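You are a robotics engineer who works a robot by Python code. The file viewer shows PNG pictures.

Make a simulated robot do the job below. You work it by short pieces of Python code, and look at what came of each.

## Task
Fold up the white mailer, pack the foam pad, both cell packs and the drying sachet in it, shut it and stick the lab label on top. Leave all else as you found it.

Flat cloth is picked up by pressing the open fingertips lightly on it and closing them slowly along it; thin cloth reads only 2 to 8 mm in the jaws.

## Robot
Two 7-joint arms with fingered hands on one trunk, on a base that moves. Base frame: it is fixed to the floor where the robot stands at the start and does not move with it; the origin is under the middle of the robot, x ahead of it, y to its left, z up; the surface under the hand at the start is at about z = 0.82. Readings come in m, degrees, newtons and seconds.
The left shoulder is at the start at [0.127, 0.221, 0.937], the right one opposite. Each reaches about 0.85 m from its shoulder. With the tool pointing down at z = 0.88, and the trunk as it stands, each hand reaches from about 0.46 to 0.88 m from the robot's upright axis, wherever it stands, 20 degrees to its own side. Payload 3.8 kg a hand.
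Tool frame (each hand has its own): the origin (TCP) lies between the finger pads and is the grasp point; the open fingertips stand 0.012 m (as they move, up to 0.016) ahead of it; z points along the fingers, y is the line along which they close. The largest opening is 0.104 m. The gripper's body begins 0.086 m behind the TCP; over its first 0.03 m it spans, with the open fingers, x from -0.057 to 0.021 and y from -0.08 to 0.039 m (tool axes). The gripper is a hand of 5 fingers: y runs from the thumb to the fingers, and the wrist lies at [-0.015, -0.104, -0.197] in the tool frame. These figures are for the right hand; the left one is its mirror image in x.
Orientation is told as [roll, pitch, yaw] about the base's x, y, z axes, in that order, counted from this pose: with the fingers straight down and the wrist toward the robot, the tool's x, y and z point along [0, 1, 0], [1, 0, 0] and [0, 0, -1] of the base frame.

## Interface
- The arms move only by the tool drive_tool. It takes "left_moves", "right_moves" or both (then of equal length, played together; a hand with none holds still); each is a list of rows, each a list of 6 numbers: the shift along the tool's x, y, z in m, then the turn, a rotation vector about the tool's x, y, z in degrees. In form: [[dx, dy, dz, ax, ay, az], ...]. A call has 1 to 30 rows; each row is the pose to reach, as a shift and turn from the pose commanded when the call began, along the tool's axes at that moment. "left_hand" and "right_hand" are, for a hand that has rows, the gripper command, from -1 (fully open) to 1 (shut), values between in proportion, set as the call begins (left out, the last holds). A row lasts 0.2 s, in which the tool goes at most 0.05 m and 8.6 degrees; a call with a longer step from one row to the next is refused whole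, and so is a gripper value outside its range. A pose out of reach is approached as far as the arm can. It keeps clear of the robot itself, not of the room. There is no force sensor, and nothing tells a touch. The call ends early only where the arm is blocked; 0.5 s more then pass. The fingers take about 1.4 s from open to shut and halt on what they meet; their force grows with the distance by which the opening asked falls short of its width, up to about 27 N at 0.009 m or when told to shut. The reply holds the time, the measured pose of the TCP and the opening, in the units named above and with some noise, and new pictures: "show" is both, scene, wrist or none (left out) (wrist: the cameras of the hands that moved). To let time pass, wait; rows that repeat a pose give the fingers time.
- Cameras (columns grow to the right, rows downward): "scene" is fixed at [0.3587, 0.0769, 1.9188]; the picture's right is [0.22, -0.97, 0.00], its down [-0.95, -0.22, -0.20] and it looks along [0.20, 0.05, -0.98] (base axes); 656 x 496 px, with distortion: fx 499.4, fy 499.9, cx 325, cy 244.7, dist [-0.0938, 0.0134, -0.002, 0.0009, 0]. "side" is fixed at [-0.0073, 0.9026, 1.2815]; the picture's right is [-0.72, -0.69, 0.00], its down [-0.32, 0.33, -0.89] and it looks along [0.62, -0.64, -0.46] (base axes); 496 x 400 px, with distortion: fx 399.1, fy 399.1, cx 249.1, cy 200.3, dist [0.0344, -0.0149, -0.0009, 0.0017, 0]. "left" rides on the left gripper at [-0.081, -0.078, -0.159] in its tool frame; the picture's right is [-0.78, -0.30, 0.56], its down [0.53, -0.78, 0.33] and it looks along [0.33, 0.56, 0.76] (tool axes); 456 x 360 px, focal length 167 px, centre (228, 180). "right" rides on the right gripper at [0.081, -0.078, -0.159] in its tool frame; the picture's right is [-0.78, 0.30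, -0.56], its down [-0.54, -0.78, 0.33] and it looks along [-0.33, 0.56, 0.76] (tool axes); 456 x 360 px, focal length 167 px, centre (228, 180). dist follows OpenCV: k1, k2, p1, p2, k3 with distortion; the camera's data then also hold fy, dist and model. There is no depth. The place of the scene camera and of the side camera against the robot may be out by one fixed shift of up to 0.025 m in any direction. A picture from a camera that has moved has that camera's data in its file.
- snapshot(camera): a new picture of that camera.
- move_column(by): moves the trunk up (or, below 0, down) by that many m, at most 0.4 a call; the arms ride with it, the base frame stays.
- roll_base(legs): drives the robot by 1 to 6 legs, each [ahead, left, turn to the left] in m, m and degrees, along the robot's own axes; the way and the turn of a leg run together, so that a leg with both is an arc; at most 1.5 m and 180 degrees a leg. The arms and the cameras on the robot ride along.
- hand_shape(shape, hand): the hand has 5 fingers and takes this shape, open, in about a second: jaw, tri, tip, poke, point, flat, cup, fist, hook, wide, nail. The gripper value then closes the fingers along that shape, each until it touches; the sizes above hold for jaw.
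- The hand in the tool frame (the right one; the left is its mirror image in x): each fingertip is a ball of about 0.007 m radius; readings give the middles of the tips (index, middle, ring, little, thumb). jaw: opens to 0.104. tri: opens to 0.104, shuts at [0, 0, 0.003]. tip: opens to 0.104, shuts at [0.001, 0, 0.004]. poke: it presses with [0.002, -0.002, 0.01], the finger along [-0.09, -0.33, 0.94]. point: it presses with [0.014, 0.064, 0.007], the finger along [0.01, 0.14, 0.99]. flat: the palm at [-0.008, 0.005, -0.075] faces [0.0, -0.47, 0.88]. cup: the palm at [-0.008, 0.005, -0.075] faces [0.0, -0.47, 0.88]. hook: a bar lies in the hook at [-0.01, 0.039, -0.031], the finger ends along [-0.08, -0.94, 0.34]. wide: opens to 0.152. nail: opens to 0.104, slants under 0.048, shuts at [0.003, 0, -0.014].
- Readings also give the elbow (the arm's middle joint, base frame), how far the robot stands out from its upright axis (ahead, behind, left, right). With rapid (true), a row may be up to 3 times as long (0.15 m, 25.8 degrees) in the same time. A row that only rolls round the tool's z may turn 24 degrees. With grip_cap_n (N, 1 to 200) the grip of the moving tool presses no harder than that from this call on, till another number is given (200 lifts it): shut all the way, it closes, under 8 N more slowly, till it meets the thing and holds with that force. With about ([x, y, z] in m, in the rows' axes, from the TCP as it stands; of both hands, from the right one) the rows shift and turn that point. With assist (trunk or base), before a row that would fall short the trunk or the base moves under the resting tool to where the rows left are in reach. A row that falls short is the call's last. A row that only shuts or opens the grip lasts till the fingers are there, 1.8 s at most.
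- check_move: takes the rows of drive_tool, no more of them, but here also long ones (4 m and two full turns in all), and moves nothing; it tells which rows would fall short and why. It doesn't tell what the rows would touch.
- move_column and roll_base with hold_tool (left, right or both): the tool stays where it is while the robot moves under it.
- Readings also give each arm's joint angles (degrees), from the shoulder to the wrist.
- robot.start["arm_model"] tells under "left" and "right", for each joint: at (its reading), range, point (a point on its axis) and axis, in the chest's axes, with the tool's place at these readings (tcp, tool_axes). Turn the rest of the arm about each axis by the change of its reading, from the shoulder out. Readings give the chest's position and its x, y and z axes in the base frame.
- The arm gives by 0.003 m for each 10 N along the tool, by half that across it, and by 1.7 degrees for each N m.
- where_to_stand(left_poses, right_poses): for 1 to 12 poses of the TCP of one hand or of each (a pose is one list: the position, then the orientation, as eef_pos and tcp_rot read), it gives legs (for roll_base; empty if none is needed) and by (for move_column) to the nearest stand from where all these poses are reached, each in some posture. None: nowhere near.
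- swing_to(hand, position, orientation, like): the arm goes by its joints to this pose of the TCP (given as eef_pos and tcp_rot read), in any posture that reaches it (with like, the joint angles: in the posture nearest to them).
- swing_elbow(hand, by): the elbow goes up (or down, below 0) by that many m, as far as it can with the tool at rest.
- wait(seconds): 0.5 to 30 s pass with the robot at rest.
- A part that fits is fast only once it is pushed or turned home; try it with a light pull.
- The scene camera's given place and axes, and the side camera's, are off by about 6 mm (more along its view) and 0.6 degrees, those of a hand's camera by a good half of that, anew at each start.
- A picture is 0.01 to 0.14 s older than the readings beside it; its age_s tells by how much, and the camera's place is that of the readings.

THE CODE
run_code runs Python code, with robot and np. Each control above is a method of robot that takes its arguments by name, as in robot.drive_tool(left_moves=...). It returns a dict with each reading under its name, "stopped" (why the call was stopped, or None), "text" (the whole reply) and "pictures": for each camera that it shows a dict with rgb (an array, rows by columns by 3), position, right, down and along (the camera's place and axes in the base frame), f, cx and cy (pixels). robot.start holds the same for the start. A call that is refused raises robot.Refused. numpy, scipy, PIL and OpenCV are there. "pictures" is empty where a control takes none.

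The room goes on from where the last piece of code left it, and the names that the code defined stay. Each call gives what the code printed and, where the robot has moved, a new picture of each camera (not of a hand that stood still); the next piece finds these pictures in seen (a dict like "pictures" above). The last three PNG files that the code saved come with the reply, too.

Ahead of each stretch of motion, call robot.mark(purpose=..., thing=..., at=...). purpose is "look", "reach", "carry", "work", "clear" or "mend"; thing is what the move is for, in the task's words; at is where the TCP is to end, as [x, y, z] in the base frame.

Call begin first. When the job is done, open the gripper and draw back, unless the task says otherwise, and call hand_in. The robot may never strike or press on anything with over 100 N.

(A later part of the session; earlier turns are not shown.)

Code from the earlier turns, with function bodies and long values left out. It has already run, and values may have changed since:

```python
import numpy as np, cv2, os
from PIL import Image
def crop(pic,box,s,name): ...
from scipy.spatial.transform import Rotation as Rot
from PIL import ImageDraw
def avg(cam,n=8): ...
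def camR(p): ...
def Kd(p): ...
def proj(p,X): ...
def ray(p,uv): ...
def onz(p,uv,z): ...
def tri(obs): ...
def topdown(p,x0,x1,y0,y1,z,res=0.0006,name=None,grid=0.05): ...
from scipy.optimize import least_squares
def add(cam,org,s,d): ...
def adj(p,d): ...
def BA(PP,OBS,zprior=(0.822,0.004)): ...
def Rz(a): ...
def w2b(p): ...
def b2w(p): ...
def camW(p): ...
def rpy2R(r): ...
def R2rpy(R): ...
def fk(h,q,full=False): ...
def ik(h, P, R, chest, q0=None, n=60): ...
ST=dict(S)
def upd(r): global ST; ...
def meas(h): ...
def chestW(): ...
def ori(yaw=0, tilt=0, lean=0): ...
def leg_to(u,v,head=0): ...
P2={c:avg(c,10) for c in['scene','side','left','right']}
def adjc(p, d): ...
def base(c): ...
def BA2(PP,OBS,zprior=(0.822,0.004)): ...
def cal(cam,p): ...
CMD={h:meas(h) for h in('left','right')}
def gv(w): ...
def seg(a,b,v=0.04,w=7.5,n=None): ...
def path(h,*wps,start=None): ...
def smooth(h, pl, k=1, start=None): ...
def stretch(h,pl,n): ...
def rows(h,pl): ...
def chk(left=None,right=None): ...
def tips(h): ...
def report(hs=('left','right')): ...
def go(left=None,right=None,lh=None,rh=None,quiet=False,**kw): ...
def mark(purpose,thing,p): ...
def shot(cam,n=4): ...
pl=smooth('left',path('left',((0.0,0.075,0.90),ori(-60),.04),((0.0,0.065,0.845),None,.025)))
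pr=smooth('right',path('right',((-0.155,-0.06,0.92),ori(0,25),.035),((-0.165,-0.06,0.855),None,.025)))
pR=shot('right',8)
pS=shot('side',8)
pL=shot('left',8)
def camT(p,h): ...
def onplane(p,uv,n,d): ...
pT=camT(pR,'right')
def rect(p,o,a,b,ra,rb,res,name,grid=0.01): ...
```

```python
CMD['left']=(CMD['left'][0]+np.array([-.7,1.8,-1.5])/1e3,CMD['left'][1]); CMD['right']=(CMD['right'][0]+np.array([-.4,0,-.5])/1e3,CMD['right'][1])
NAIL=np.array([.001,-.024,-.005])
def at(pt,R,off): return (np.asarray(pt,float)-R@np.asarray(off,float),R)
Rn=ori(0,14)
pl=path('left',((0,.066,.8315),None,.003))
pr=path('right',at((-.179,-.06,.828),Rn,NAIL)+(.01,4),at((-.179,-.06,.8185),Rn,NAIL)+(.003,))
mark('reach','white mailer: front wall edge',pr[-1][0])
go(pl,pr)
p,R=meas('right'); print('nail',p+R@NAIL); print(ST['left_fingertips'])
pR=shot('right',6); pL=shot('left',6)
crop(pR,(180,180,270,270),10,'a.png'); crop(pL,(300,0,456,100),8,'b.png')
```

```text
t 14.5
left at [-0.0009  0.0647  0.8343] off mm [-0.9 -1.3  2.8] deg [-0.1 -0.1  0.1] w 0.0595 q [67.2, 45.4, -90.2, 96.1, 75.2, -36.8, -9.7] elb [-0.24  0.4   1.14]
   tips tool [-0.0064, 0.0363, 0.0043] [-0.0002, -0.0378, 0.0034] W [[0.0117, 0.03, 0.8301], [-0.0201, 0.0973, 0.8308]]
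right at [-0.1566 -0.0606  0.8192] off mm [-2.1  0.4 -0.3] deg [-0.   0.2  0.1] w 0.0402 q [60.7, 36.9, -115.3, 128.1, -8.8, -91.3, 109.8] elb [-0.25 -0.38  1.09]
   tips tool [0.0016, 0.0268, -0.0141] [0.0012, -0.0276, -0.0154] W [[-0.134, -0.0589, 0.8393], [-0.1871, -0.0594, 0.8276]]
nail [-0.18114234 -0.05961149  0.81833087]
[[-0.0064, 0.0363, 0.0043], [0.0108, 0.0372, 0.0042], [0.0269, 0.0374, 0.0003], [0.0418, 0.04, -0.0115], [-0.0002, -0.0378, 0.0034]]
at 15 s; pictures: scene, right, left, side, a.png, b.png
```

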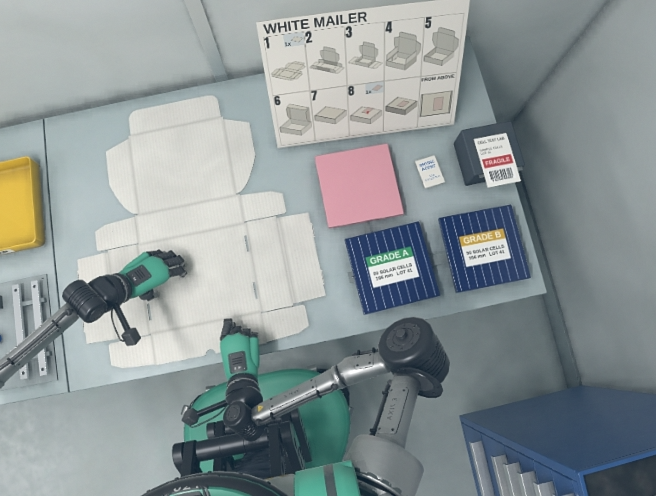

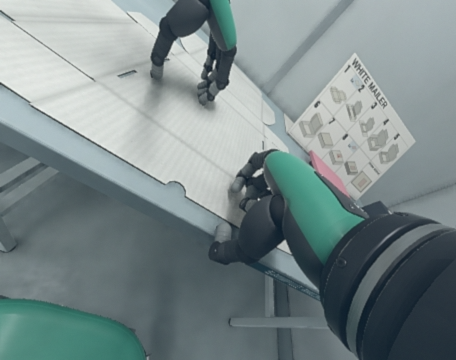

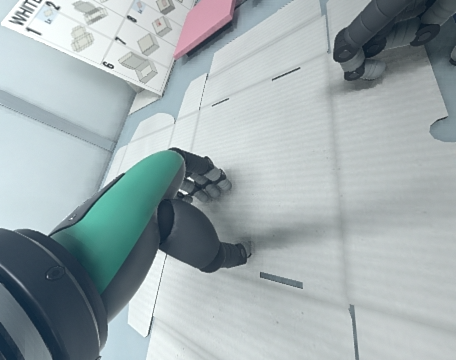

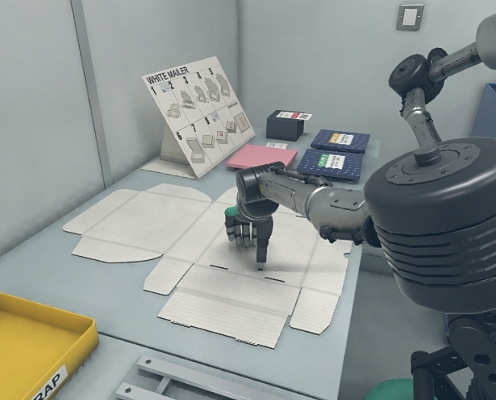

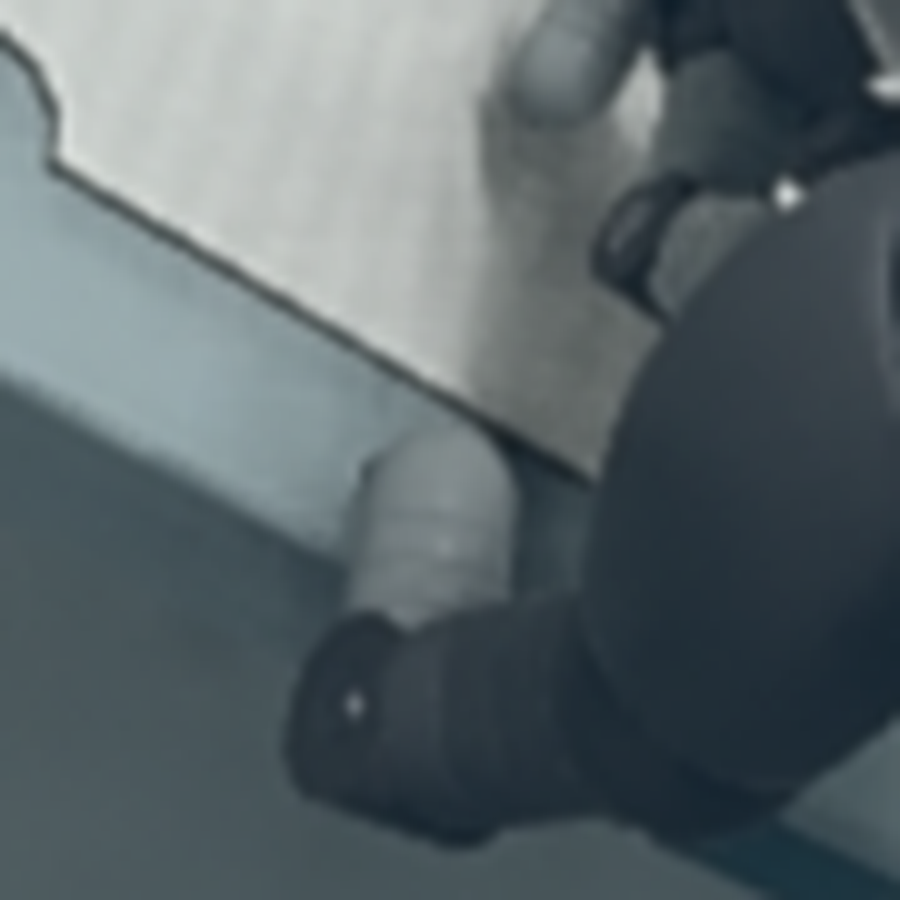

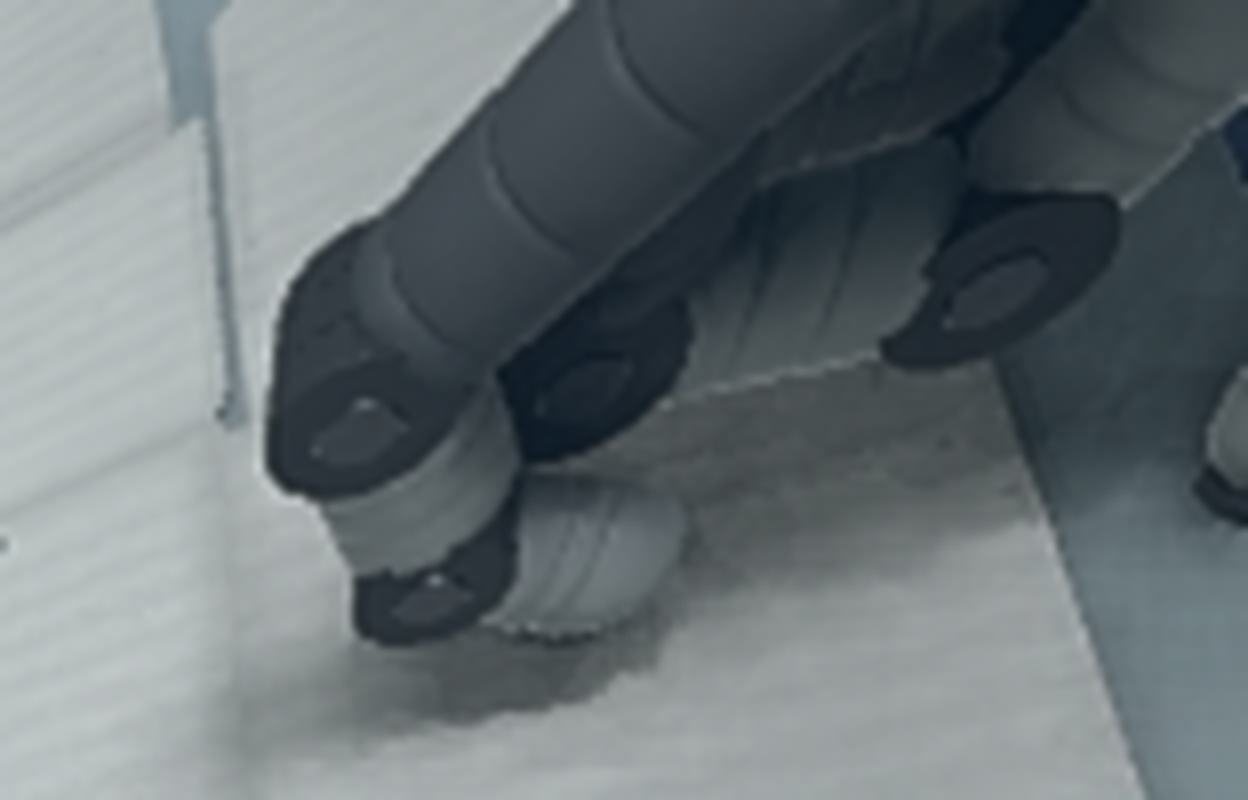

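```python
pr=path('right',at((-.176,-.06,.8168),Rn,NAIL)+(.002,),at((-.164,-.06,.8168),Rn,NAIL)+(.002,))
mark('work','white mailer: front wall',pr[-1][0])
go(None,pr)
p,R=meas('right'); print('nail',p+R@NAIL); report(('left',))
pR=shot('right',6); pL2=shot('left',6)
crop(pR,(180,180,270,270),10,'a.png'); crop(pL2,(300,0,456,200),6,'b.png')
```

```text
t 16.4
right at [-0.1446 -0.0604  0.8193] off mm [-5.1  0.6  1.5] deg [-0.1  0.7  0.2] w 0.0403 q [62.3, 37.0, -114.7, 126.9, -6.6, -89.2, 109.4] elb [-0.25 -0.38  1.1 ]
   tips tool [0.0016, 0.0268, -0.0141] [0.0012, -0.0292, -0.0151] W [[-0.1217, -0.0587, 0.8392], [-0.1765, -0.0593, 0.8273]]
nail [-0.16907431 -0.05949829  0.81864299]
left at [-0.0012  0.0657  0.8356] off mm [-1.2 -0.3  4.1] deg [-0.  -0.1  0.1] w 0.06 q [67.2, 45.4, -90.2, 96.1, 75.0, -36.8, -9.4] elb [-0.24  0.4   1.14]
   tips tool [-0.0062, 0.0365, 0.004] [-0.0002, -0.0378, 0.0034] W [[0.0117, 0.031, 0.8317], [-0.0204, 0.0983, 0.8321]]
at 16 s; pictures: scene, right, side, a.png, b.png
```

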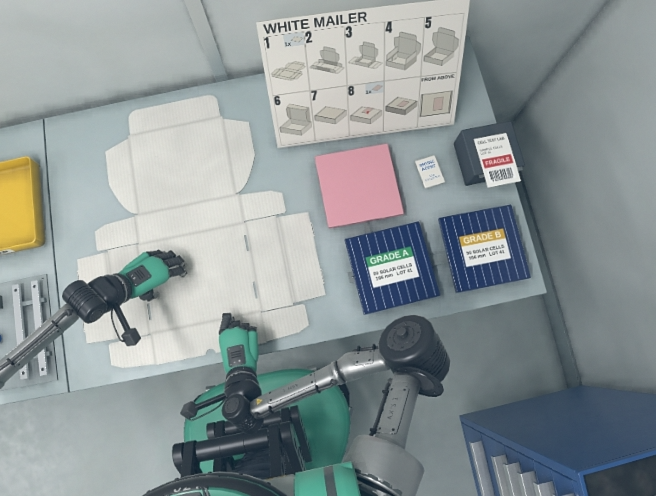

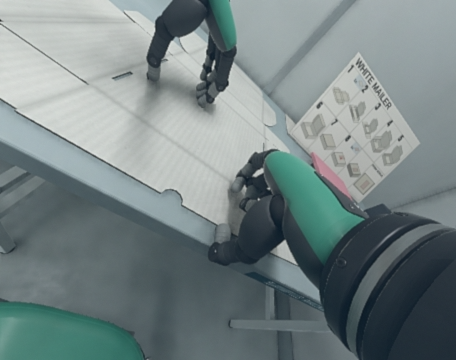

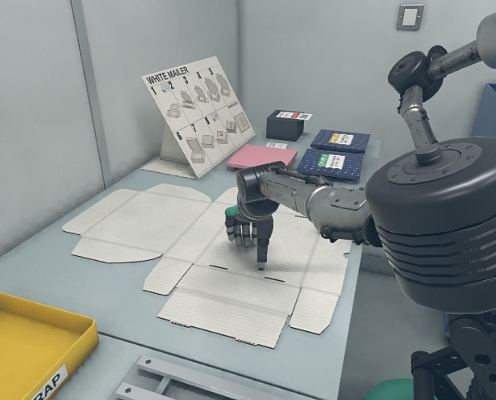

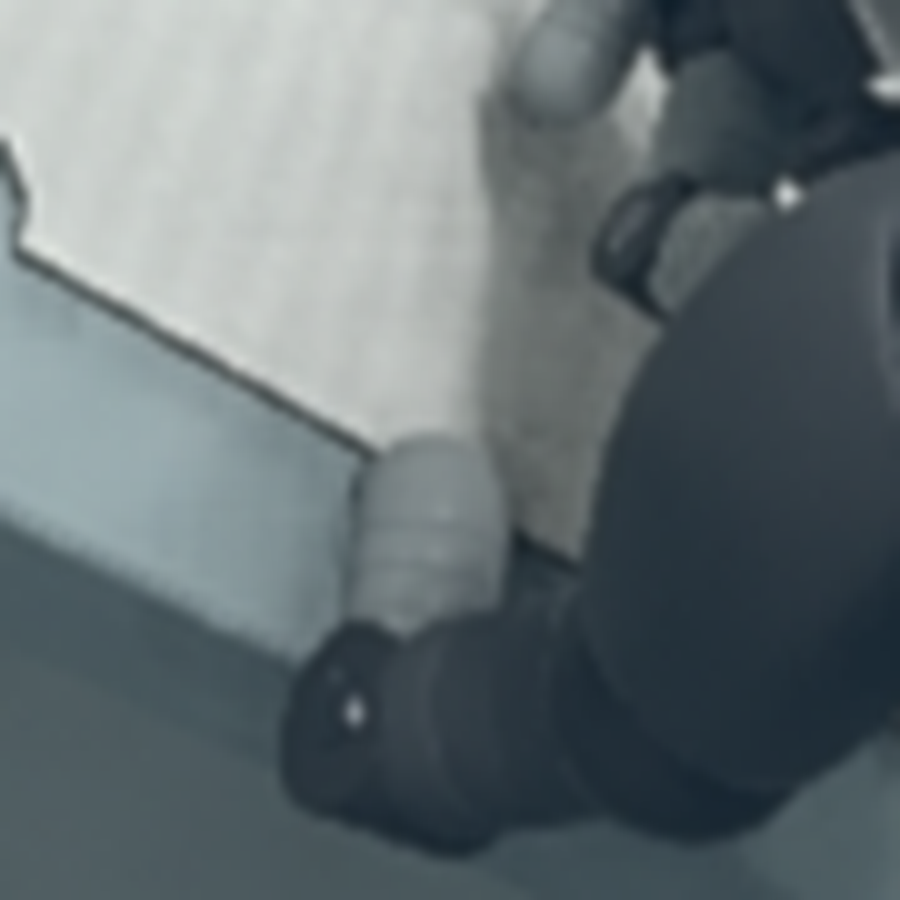

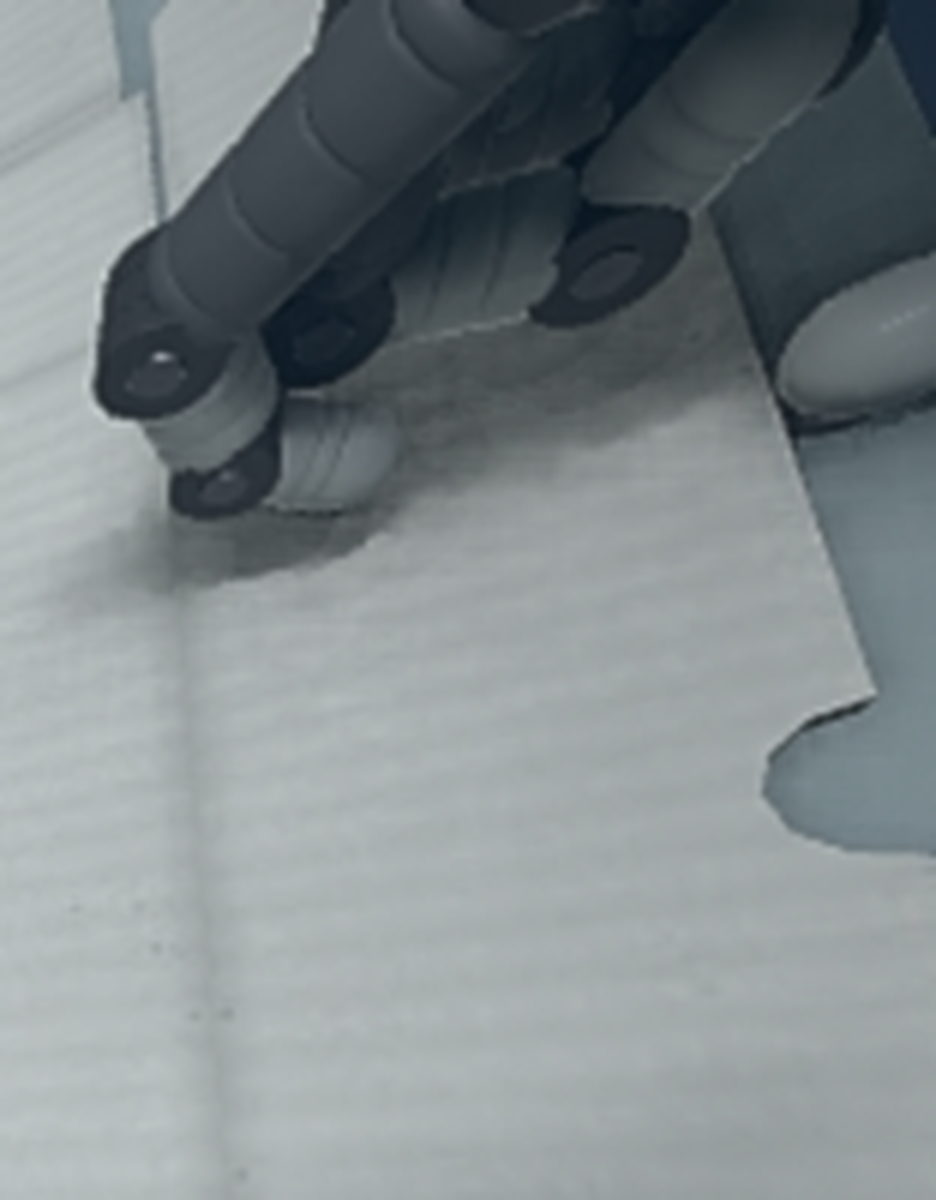

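```python
def diffim(a,b,box,s,name):
    g=lambda p: cv2.cvtColor(p['rgb'],cv2.COLOR_RGB2GRAY)
    crop(np.dstack([g(a),g(b),g(b)]),box,s,name)
diffim(pL,pL2,(150,0,456,360),3.5,'a.png')
crop(pL2,(410,35,456,85),22,'b.png')
pSc=shot('scene',8); diffim(P2['scene'],pSc,(60,80,350,380),4,'c.png')
```

```text
at 16 s; pictures: a.png, b.png, c.png
```

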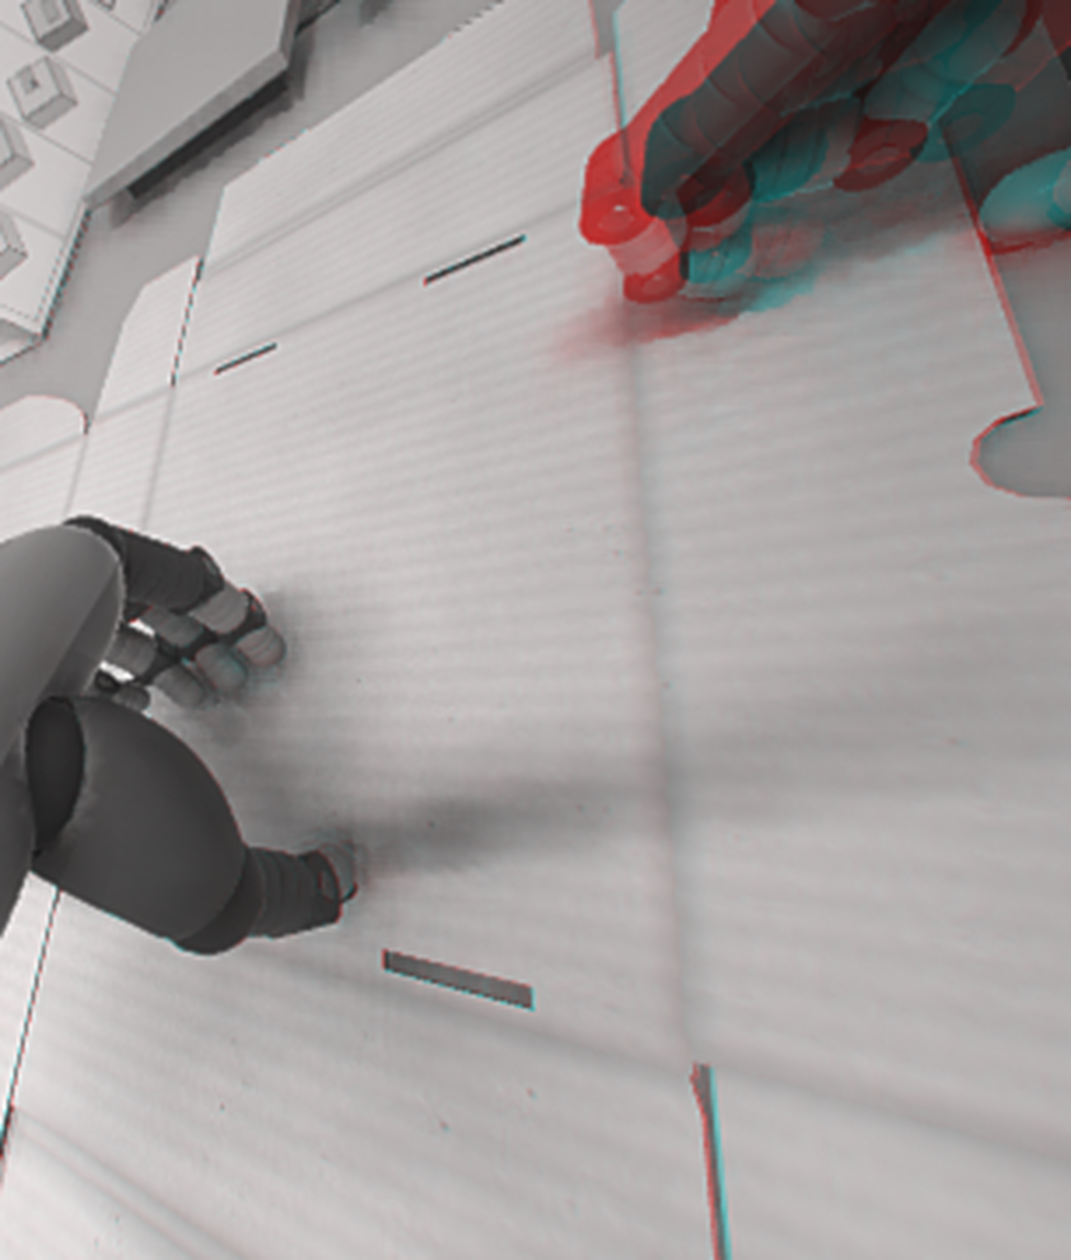

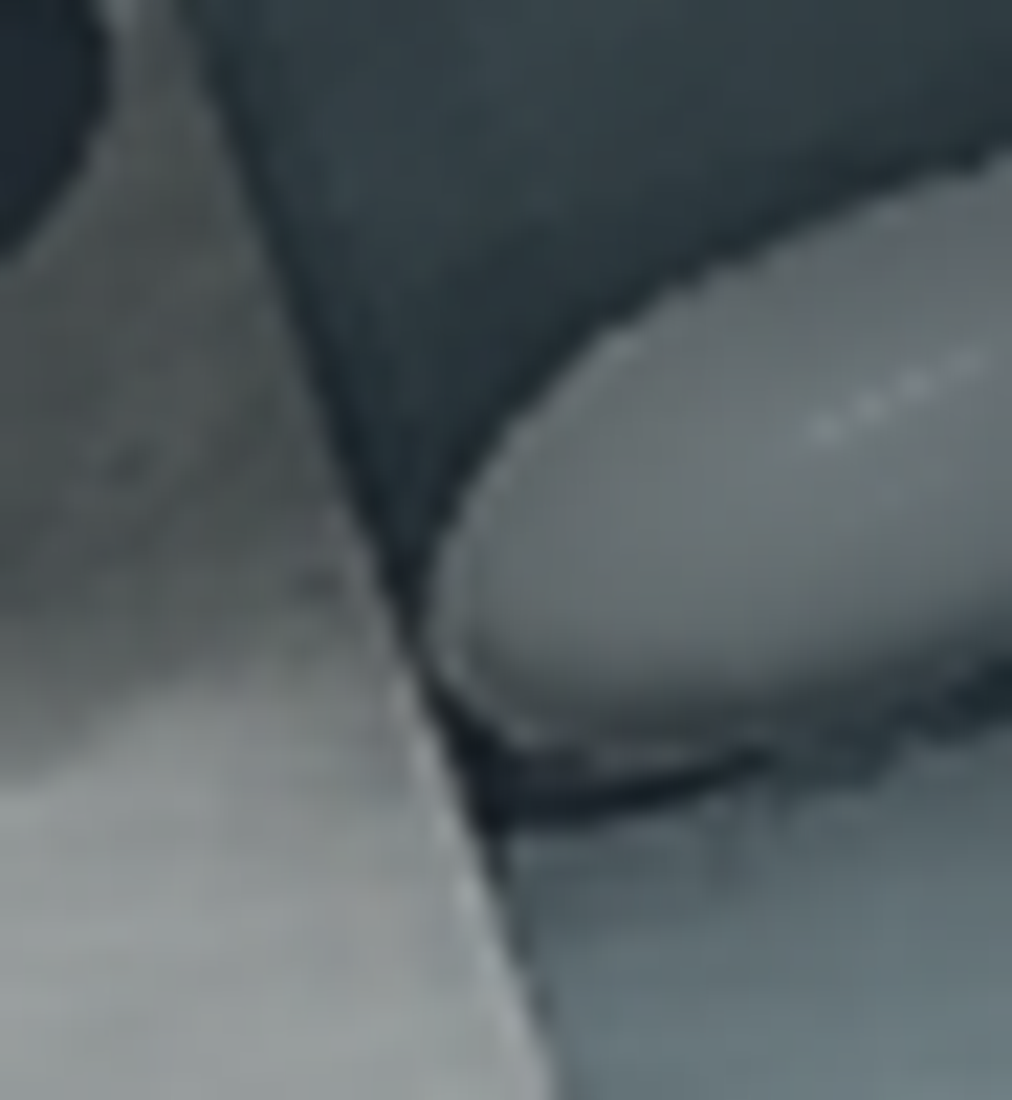

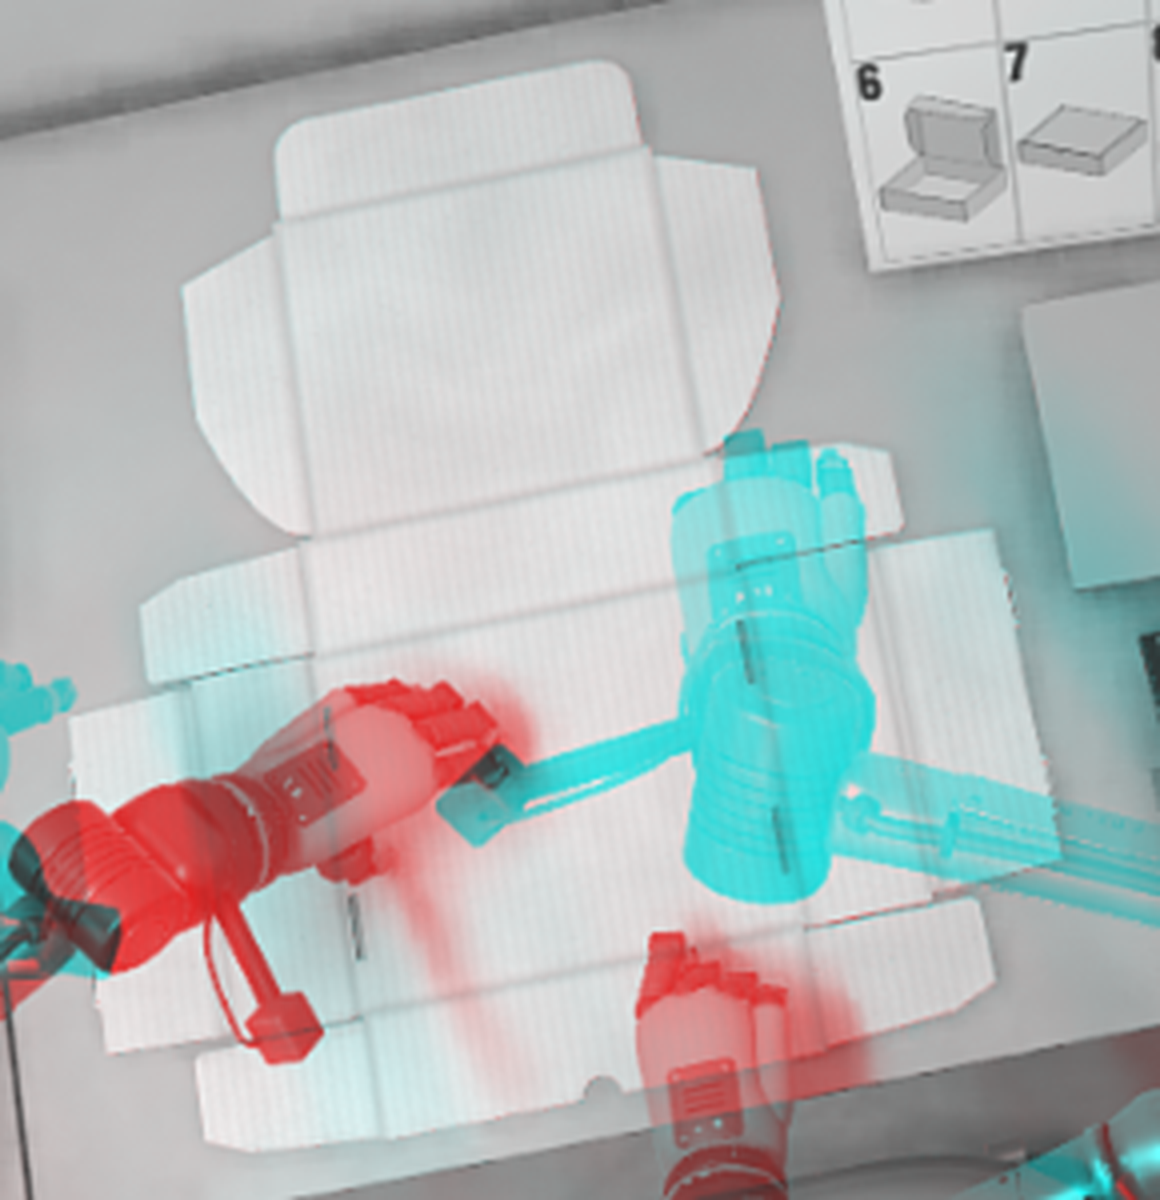

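```python
def arcF(th,r): return np.array([-.0995-r*np.cos(np.radians(th)),-.06,.8195+r*np.sin(np.radians(th))])
pr=[at(arcF(t,.0645),Rn,NAIL) for t in(0,2,5,9,14,20)]
mark('work','white mailer: front wall',pr[-1][0])
go(None,pr)
pR=shot('right',6); pL2=shot('left',6)
crop(pR,(150,150,290,290),7,'a.png'); crop(pL2,(300,0,456,200),6,'b.png')
```

```text
t 18.1
right at [-0.1362 -0.0621  0.8413] off mm [-0.6 -1.1 -1.2] deg [-0.2  0.1 -0.1] w 0.0403 q [63.8, 38.3, -112.6, 129.6, -4.8, -90.3, 107.3] elb [-0.24 -0.39  1.11]
   tips tool [0.0016, 0.0268, -0.0141] [0.0023, -0.0274, -0.0151] W [[-0.1136, -0.0604, 0.8614], [-0.1664, -0.0597, 0.8494]]
at 18 s; pictures: scene, right, side, a.png, b.png
```

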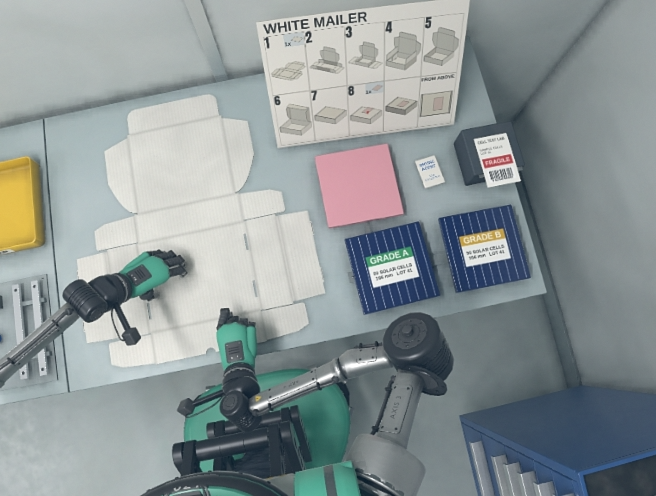

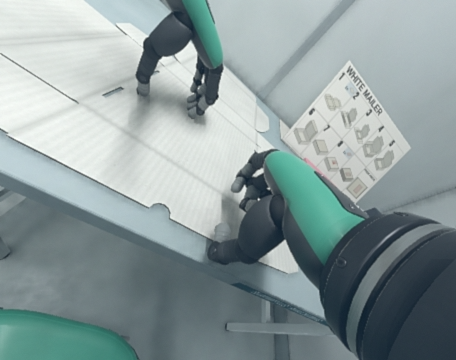

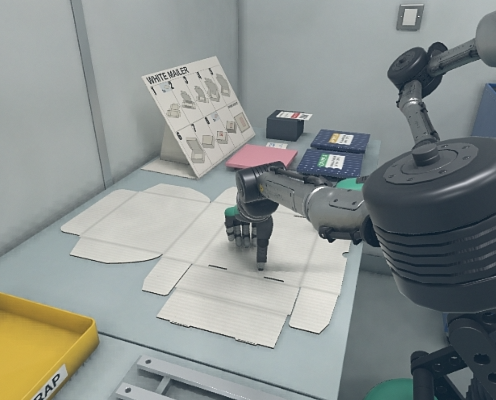

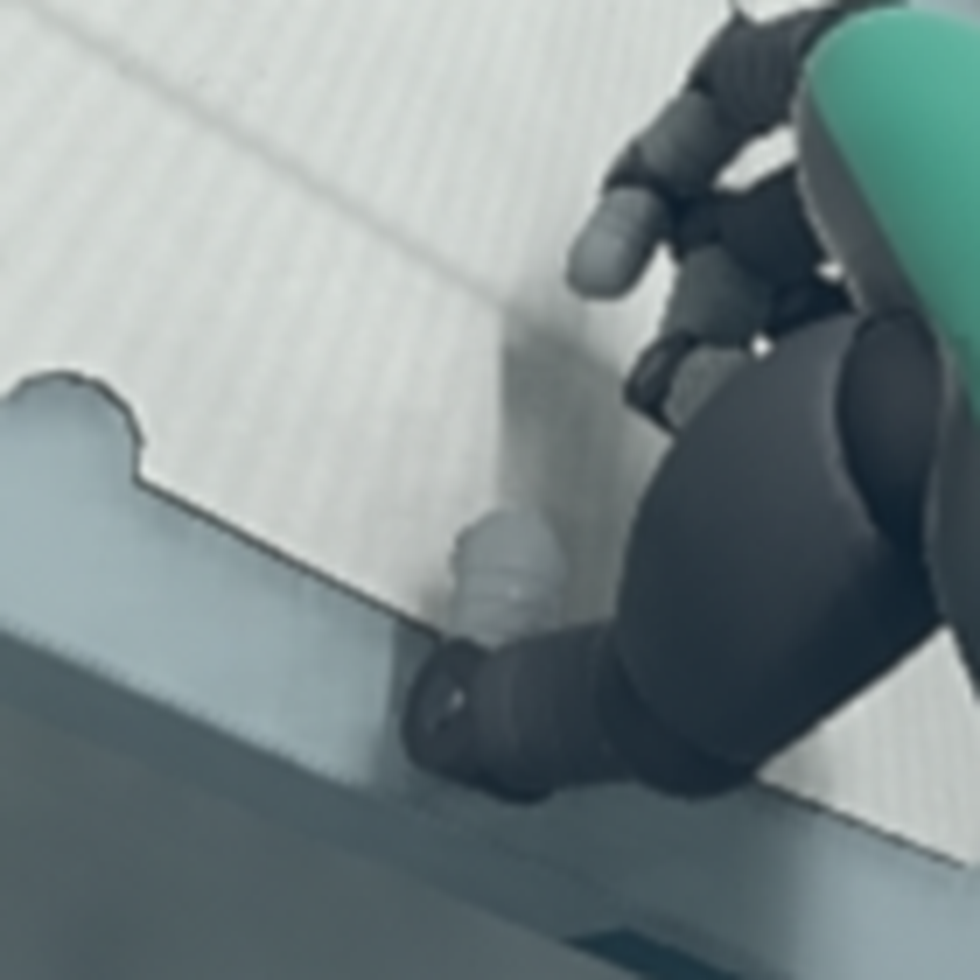

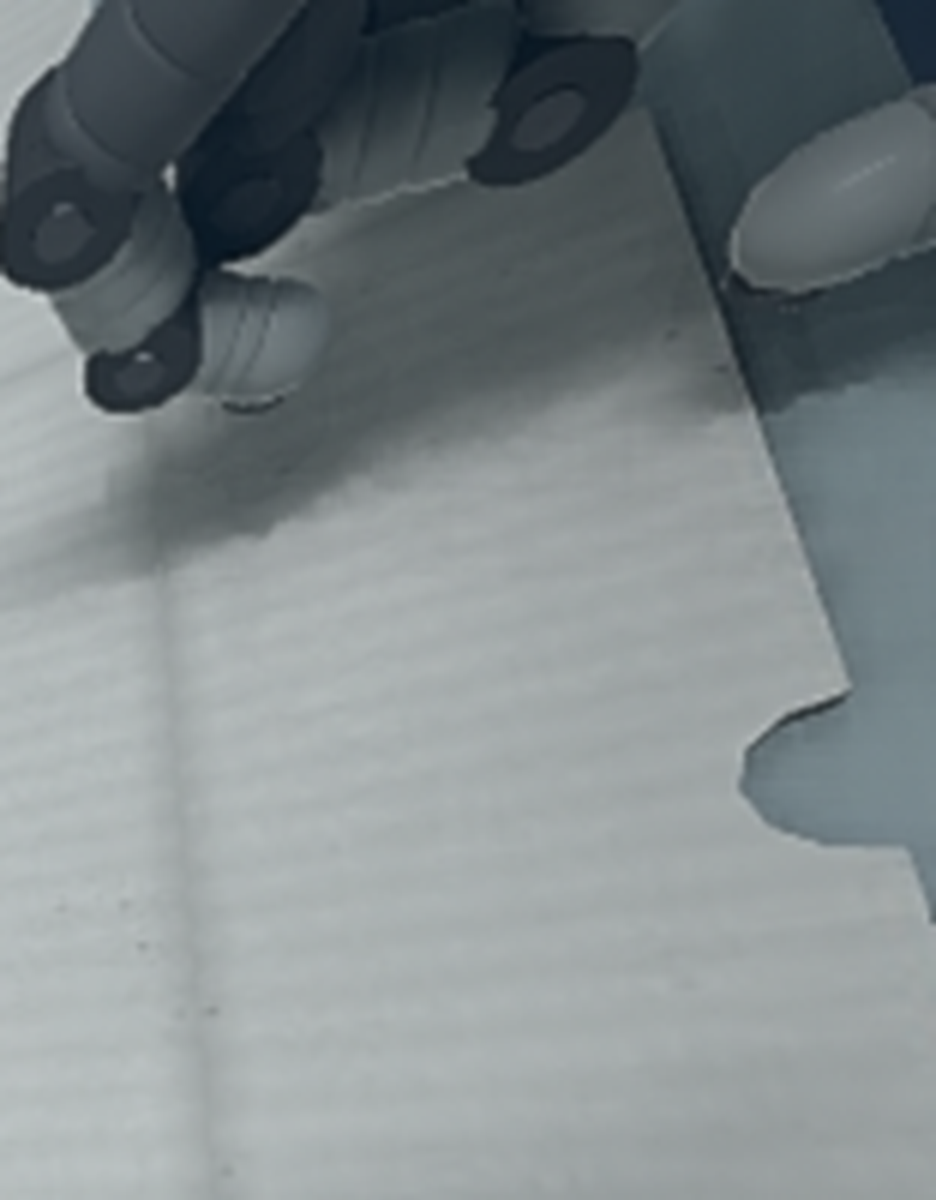

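```python
ZT=0.8207; ZB=0.8222
BU,BV,HW=0.1015,0.125,0.069
def T(R=np.eye(3),t=(0,0,0)):
    M=np.eye(4); M[:3,:3]=R; M[:3,3]=t; return M
def hinge(p,ax,deg):
    R=Rot.from_rotvec(np.asarray(ax,float)*np.radians(deg)).as_matrix(); p=np.array([p[0],p[1],0.]); return T(R,p-R@p)
BOX=dict(u=0,v=0,yaw=0,z=ZB,pitch=0,F=0,B=0,lid=0,tuck=0,eFL=0,eFR=0,eBL=0,eBR=0,dL=0,dR=0,oL=0,oR=0,sL=0,sR=0,iL=0,iR=0)
def frames(b):
    M=T(Rz(np.radians(b['yaw']))@Rot.from_euler('y',-b['pitch'],degrees=True).as_matrix(),(b['u'],b['v'],b['z'])); F={'base':M}
    F['F']=M@hinge((-BU,0),(0,1,0),b['F']); F['B']=M@hinge((BU,0),(0,-1,0),b['B'])
    F['lid']=F['B']@hinge((.171,0),(0,-1,0),b['lid']); F['tuck']=F['lid']@hinge((.370,0),(0,-1,0),b['tuck'])
    for s,n in((1,'L'),(-1,'R')):
        ax=(s,0,0)
        F['eF'+n]=F['F']@hinge((0,s*.1225),ax,b['eF'+n]); F['eB'+n]=F['B']@hinge((0,s*.1225),ax,b['eB'+n])
        F['d'+n]=F['lid']@hinge((0,s*.1138),ax,b['d'+n])
        F['o'+n]=M@hinge((0,s*BV),ax,b['o'+n]); F['s'+n]=F['o'+n]@hinge((0,s*.195),ax,b['s'+n]); F['i'+n]=F['s'+n]@hinge((0,s*.2015),ax,b['i'+n])
    return F
POLY={'base':[(-BU,-BV),(BU,-BV),(BU,BV),(-BU,BV)],'F':[(-BU,-.1225),(-.170,-.1225),(-.170,.1225),(-BU,.1225)],'B':[(BU,-.1225),(.171,-.1225),(.171,.1225),(BU,.1225)],
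 'lid':[(.171,-.1138),(.370,-.1138),(.370,.1138),(.171,.1138)],'tuck':[(.370,-.112),(.418,-.110),(.432,-.097),(.432,.097),(.418,.110),(.370,.112)]}
for s,n in((1,'L'),(-1,'R')):
    e=[(.1045,.1225),(.169,.1225),(.163,.196),(.1527,.2197),(.108,.2197),(.1045,.216)]
    POLY['eB'+n]=[(a,s*b) for a,b in e]; POLY['eF'+n]=[(-a,s*b) for a,b in e]
    POLY['d'+n]=[(a,s*b) for a,b in[(.174,.1138),(.175,.122),(.184,.137),(.203,.151),(.2585,.1748),(.3426,.1748),(.363,.1138)]]
    POLY['o'+n]=[(-.103,s*BV),(.103,s*BV),(.103,s*.195),(-.103,s*.195)]; POLY['s'+n]=[(-.1,s*.195),(.1,s*.195),(.1,s*.2015),(-.1,s*.2015)]
    POLY['i'+n]=[(-.099,s*.2015),(.099,s*.2015),(.096,s*.2685),(-.096,s*.2685)]
def bpt(b,name,uv,h=0,F=None):
    F=F or frames(b); return (F[name]@np.array([uv[0],uv[1],h,1]))[:3]
def polys(b):
    F=frames(b); return {k:np.array([bpt(b,k,x,0,F) for x in v]) for k,v in POLY.items()}
def overlay(p,b,box,s,name,extra=(),only=None):
    im=Image.fromarray(p['rgb']).crop(box); im=im.resize((int(im.width*s),int(im.height*s)),Image.LANCZOS); D=ImageDraw.Draw(im)
    def line(P,col):
        X=np.concatenate([np.linspace(P[i],P[i+1],8) for i in range(len(P)-1)]); uv=(proj(p,X)+.5-box[:2])*s
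        for a,c in zip(uv[:-1],uv[1:]):
            if abs(a).max()<4000 and abs(c).max()<4000: D.line([*a,*c],fill=col)
    if b:
        for k,P in polys(b).items():
            if only is None or k in only: line(np.r_[P,P[:1]],(255,0,0))
    for P in extra: line(np.asarray(P,float),(0,160,255))
    im.save(name)
def fitbox(b,free,obs):
    # obs: (picture, panel, (u,v), pixel)
    def mk(x): return dict(b,**{k:float(v) for k,v in zip(free,x)})
    def f(x):
        bb=mk(x); F=frames(bb); return np.concatenate([proj(p,bpt(bb,k,uv,0,F))[0]-px for p,k,uv,px in obs])
    s=least_squares(f,[b[k] for k in free],x_scale=[.001 if k in'uvz' else 1 for k in free]); print({k:round(float(v),4) for k,v in zip(free,s.x)},'res',s.fun.round(1)); return mk(s.x)
def px(box,s,u,v): return np.array([box[0]+u/s-.5,box[1]+v/s-.5])
pSc=shot('scene',8)
BOX.update(u=.002,v=.0,yaw=1.2)
EDGE=[(-.191,-.8,ZT),(-.191,.33,ZT)]
overlay(pSc,BOX,(60,80,350,380),4,'a.png',[EDGE]); overlay(pL2,BOX,(100,0,456,360),3.3,'b.png',[EDGE]); overlay(pR,BOX,(0,0,330,320),3.6,'c.png',[EDGE])
```

```text
at 18 s; pictures: a.png, b.png, c.png
```

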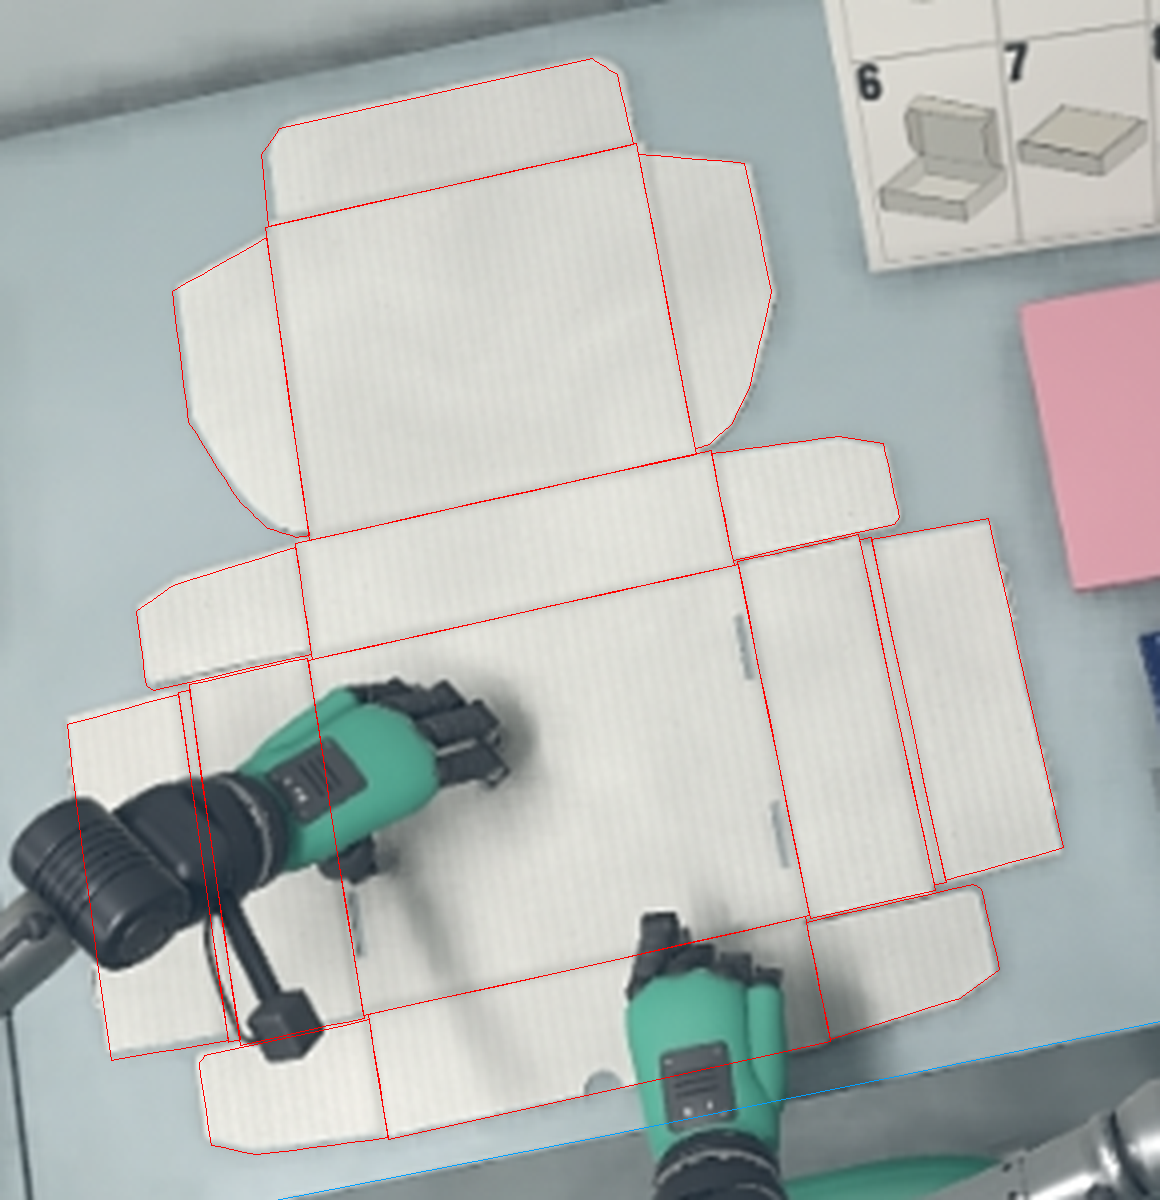

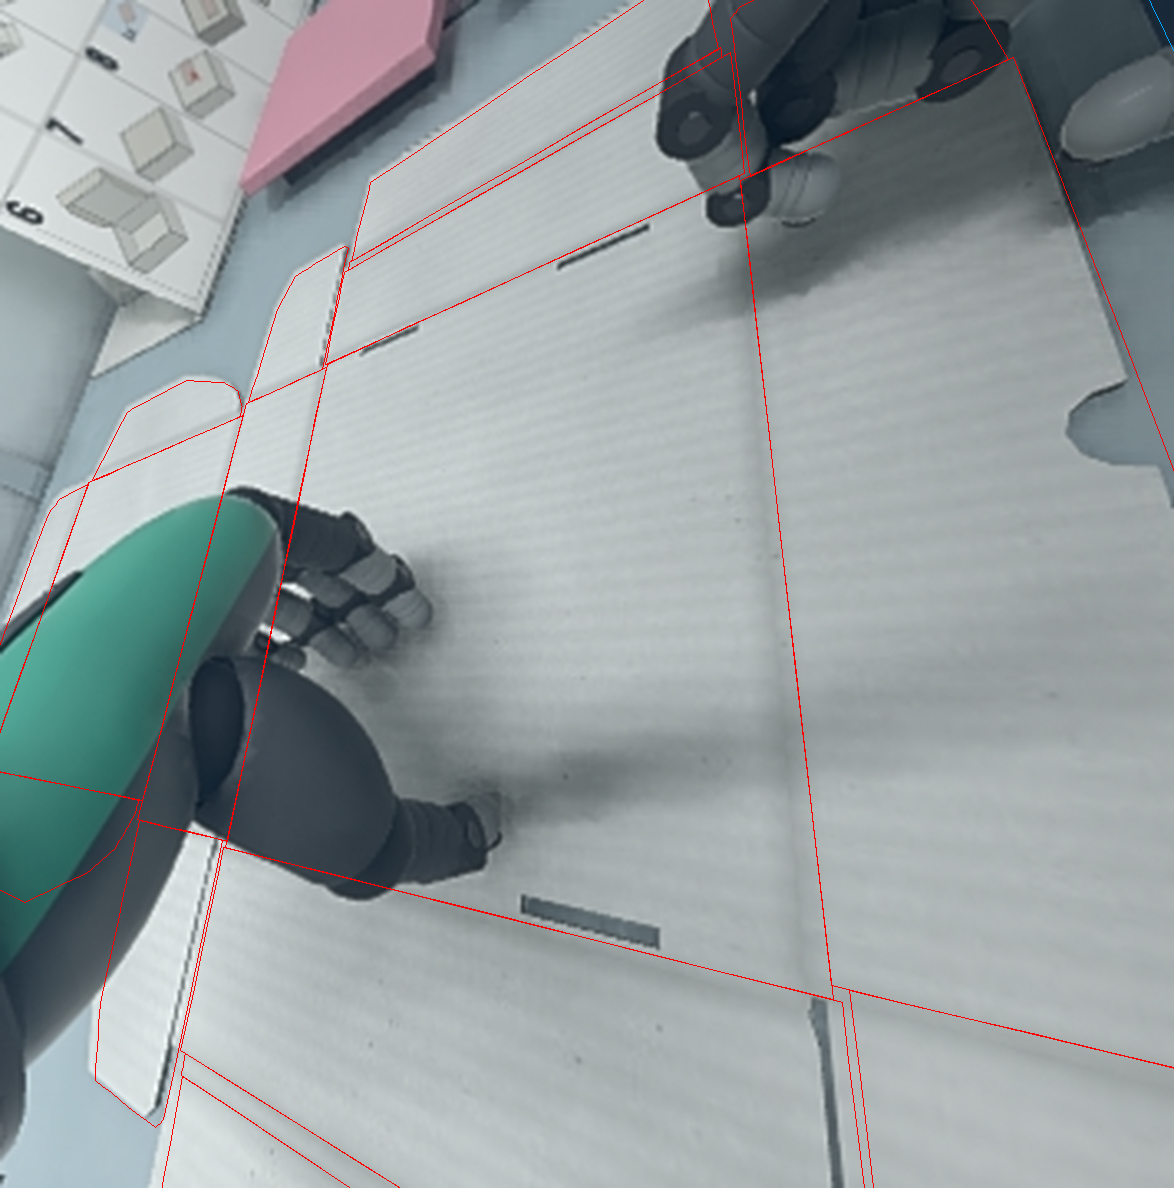

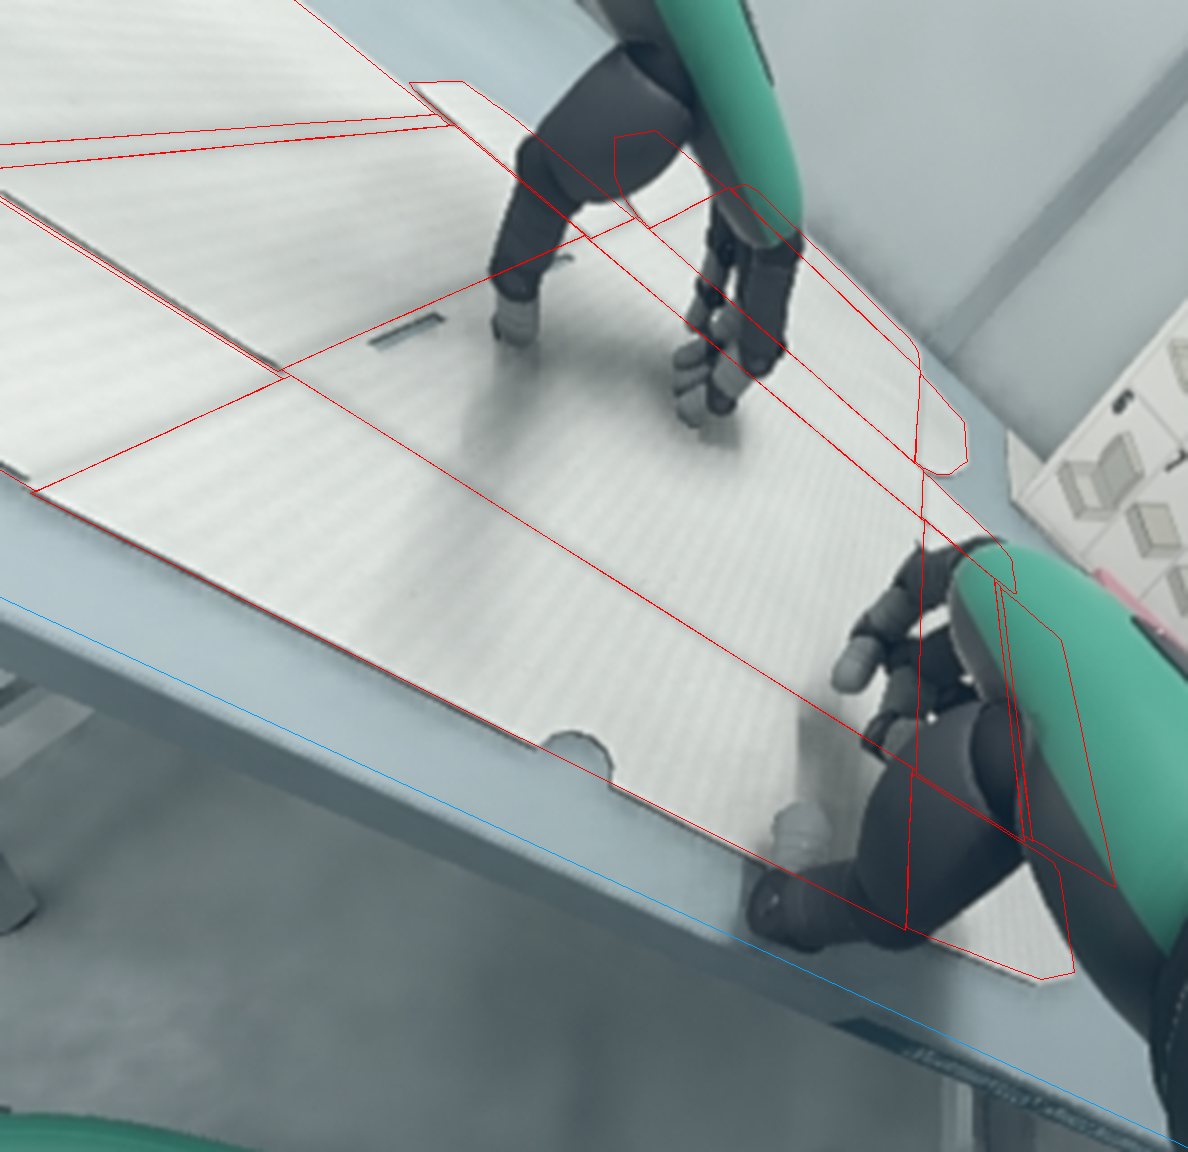

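```python
UE=-0.193
TH_N=np.array([.0012,-.0276,-.0154])   # thumb tip in the nail shape at 0.04 opening
Rf=ori(30,35)
pr=smooth('right',path('right',at((-.214,-.08,.842),ori(18,27),TH_N)+(.02,7),at((-.207,-.085,.809),Rf,TH_N)+(.012,6)))
pl=[CMD['left']]*(len(pr)-1)+path('left',((-.050,.0655,.8322),ori(-60.8),.009))
chk(pl,pr)
cm=dict(CMD); CMD['right']=pr[-1]
def arc_front(uc,th,r=.056,v=-.085):
    a=np.radians(th); return np.array([uc-r*np.cos(a)-.0085*np.sin(a),v,ZB+r*np.sin(a)-.0085*np.cos(a)])
ths=np.arange(0,121,10); pa=[at(arc_front(-.1495,t),ori(30,35-35*t/120),TH_N) for t in ths]
CMD.update(cm); chk(None,pr+pa)
```

```text
left every row is in reach
left fingertips at the last pose, as now bent (base frame): [[0.39, 0.394, 0.831], [0.401, 0.407, 0.831], [0.411, 0.42, 0.834], [0.421, 0.431, 0.846], [0.334, 0.443, 0.831]]
right every row is in reach
right fingertips at the last pose, as now bent (base frame): [[0.312, 0.256, 0.839], [0.294, 0.214, 0.848], [0.304, 0.199, 0.853], [0.31, 0.189, 0.858], [0.285, 0.219, 0.808]]
right every row is in reach
right fingertips at the last pose, as now bent (base frame): [[0.388, 0.296, 0.873], [0.378, 0.265, 0.906], [0.39, 0.253, 0.914], [0.398, 0.246, 0.921], [0.355, 0.252, 0.874]]
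at 18 s; pictures: scene, side
```

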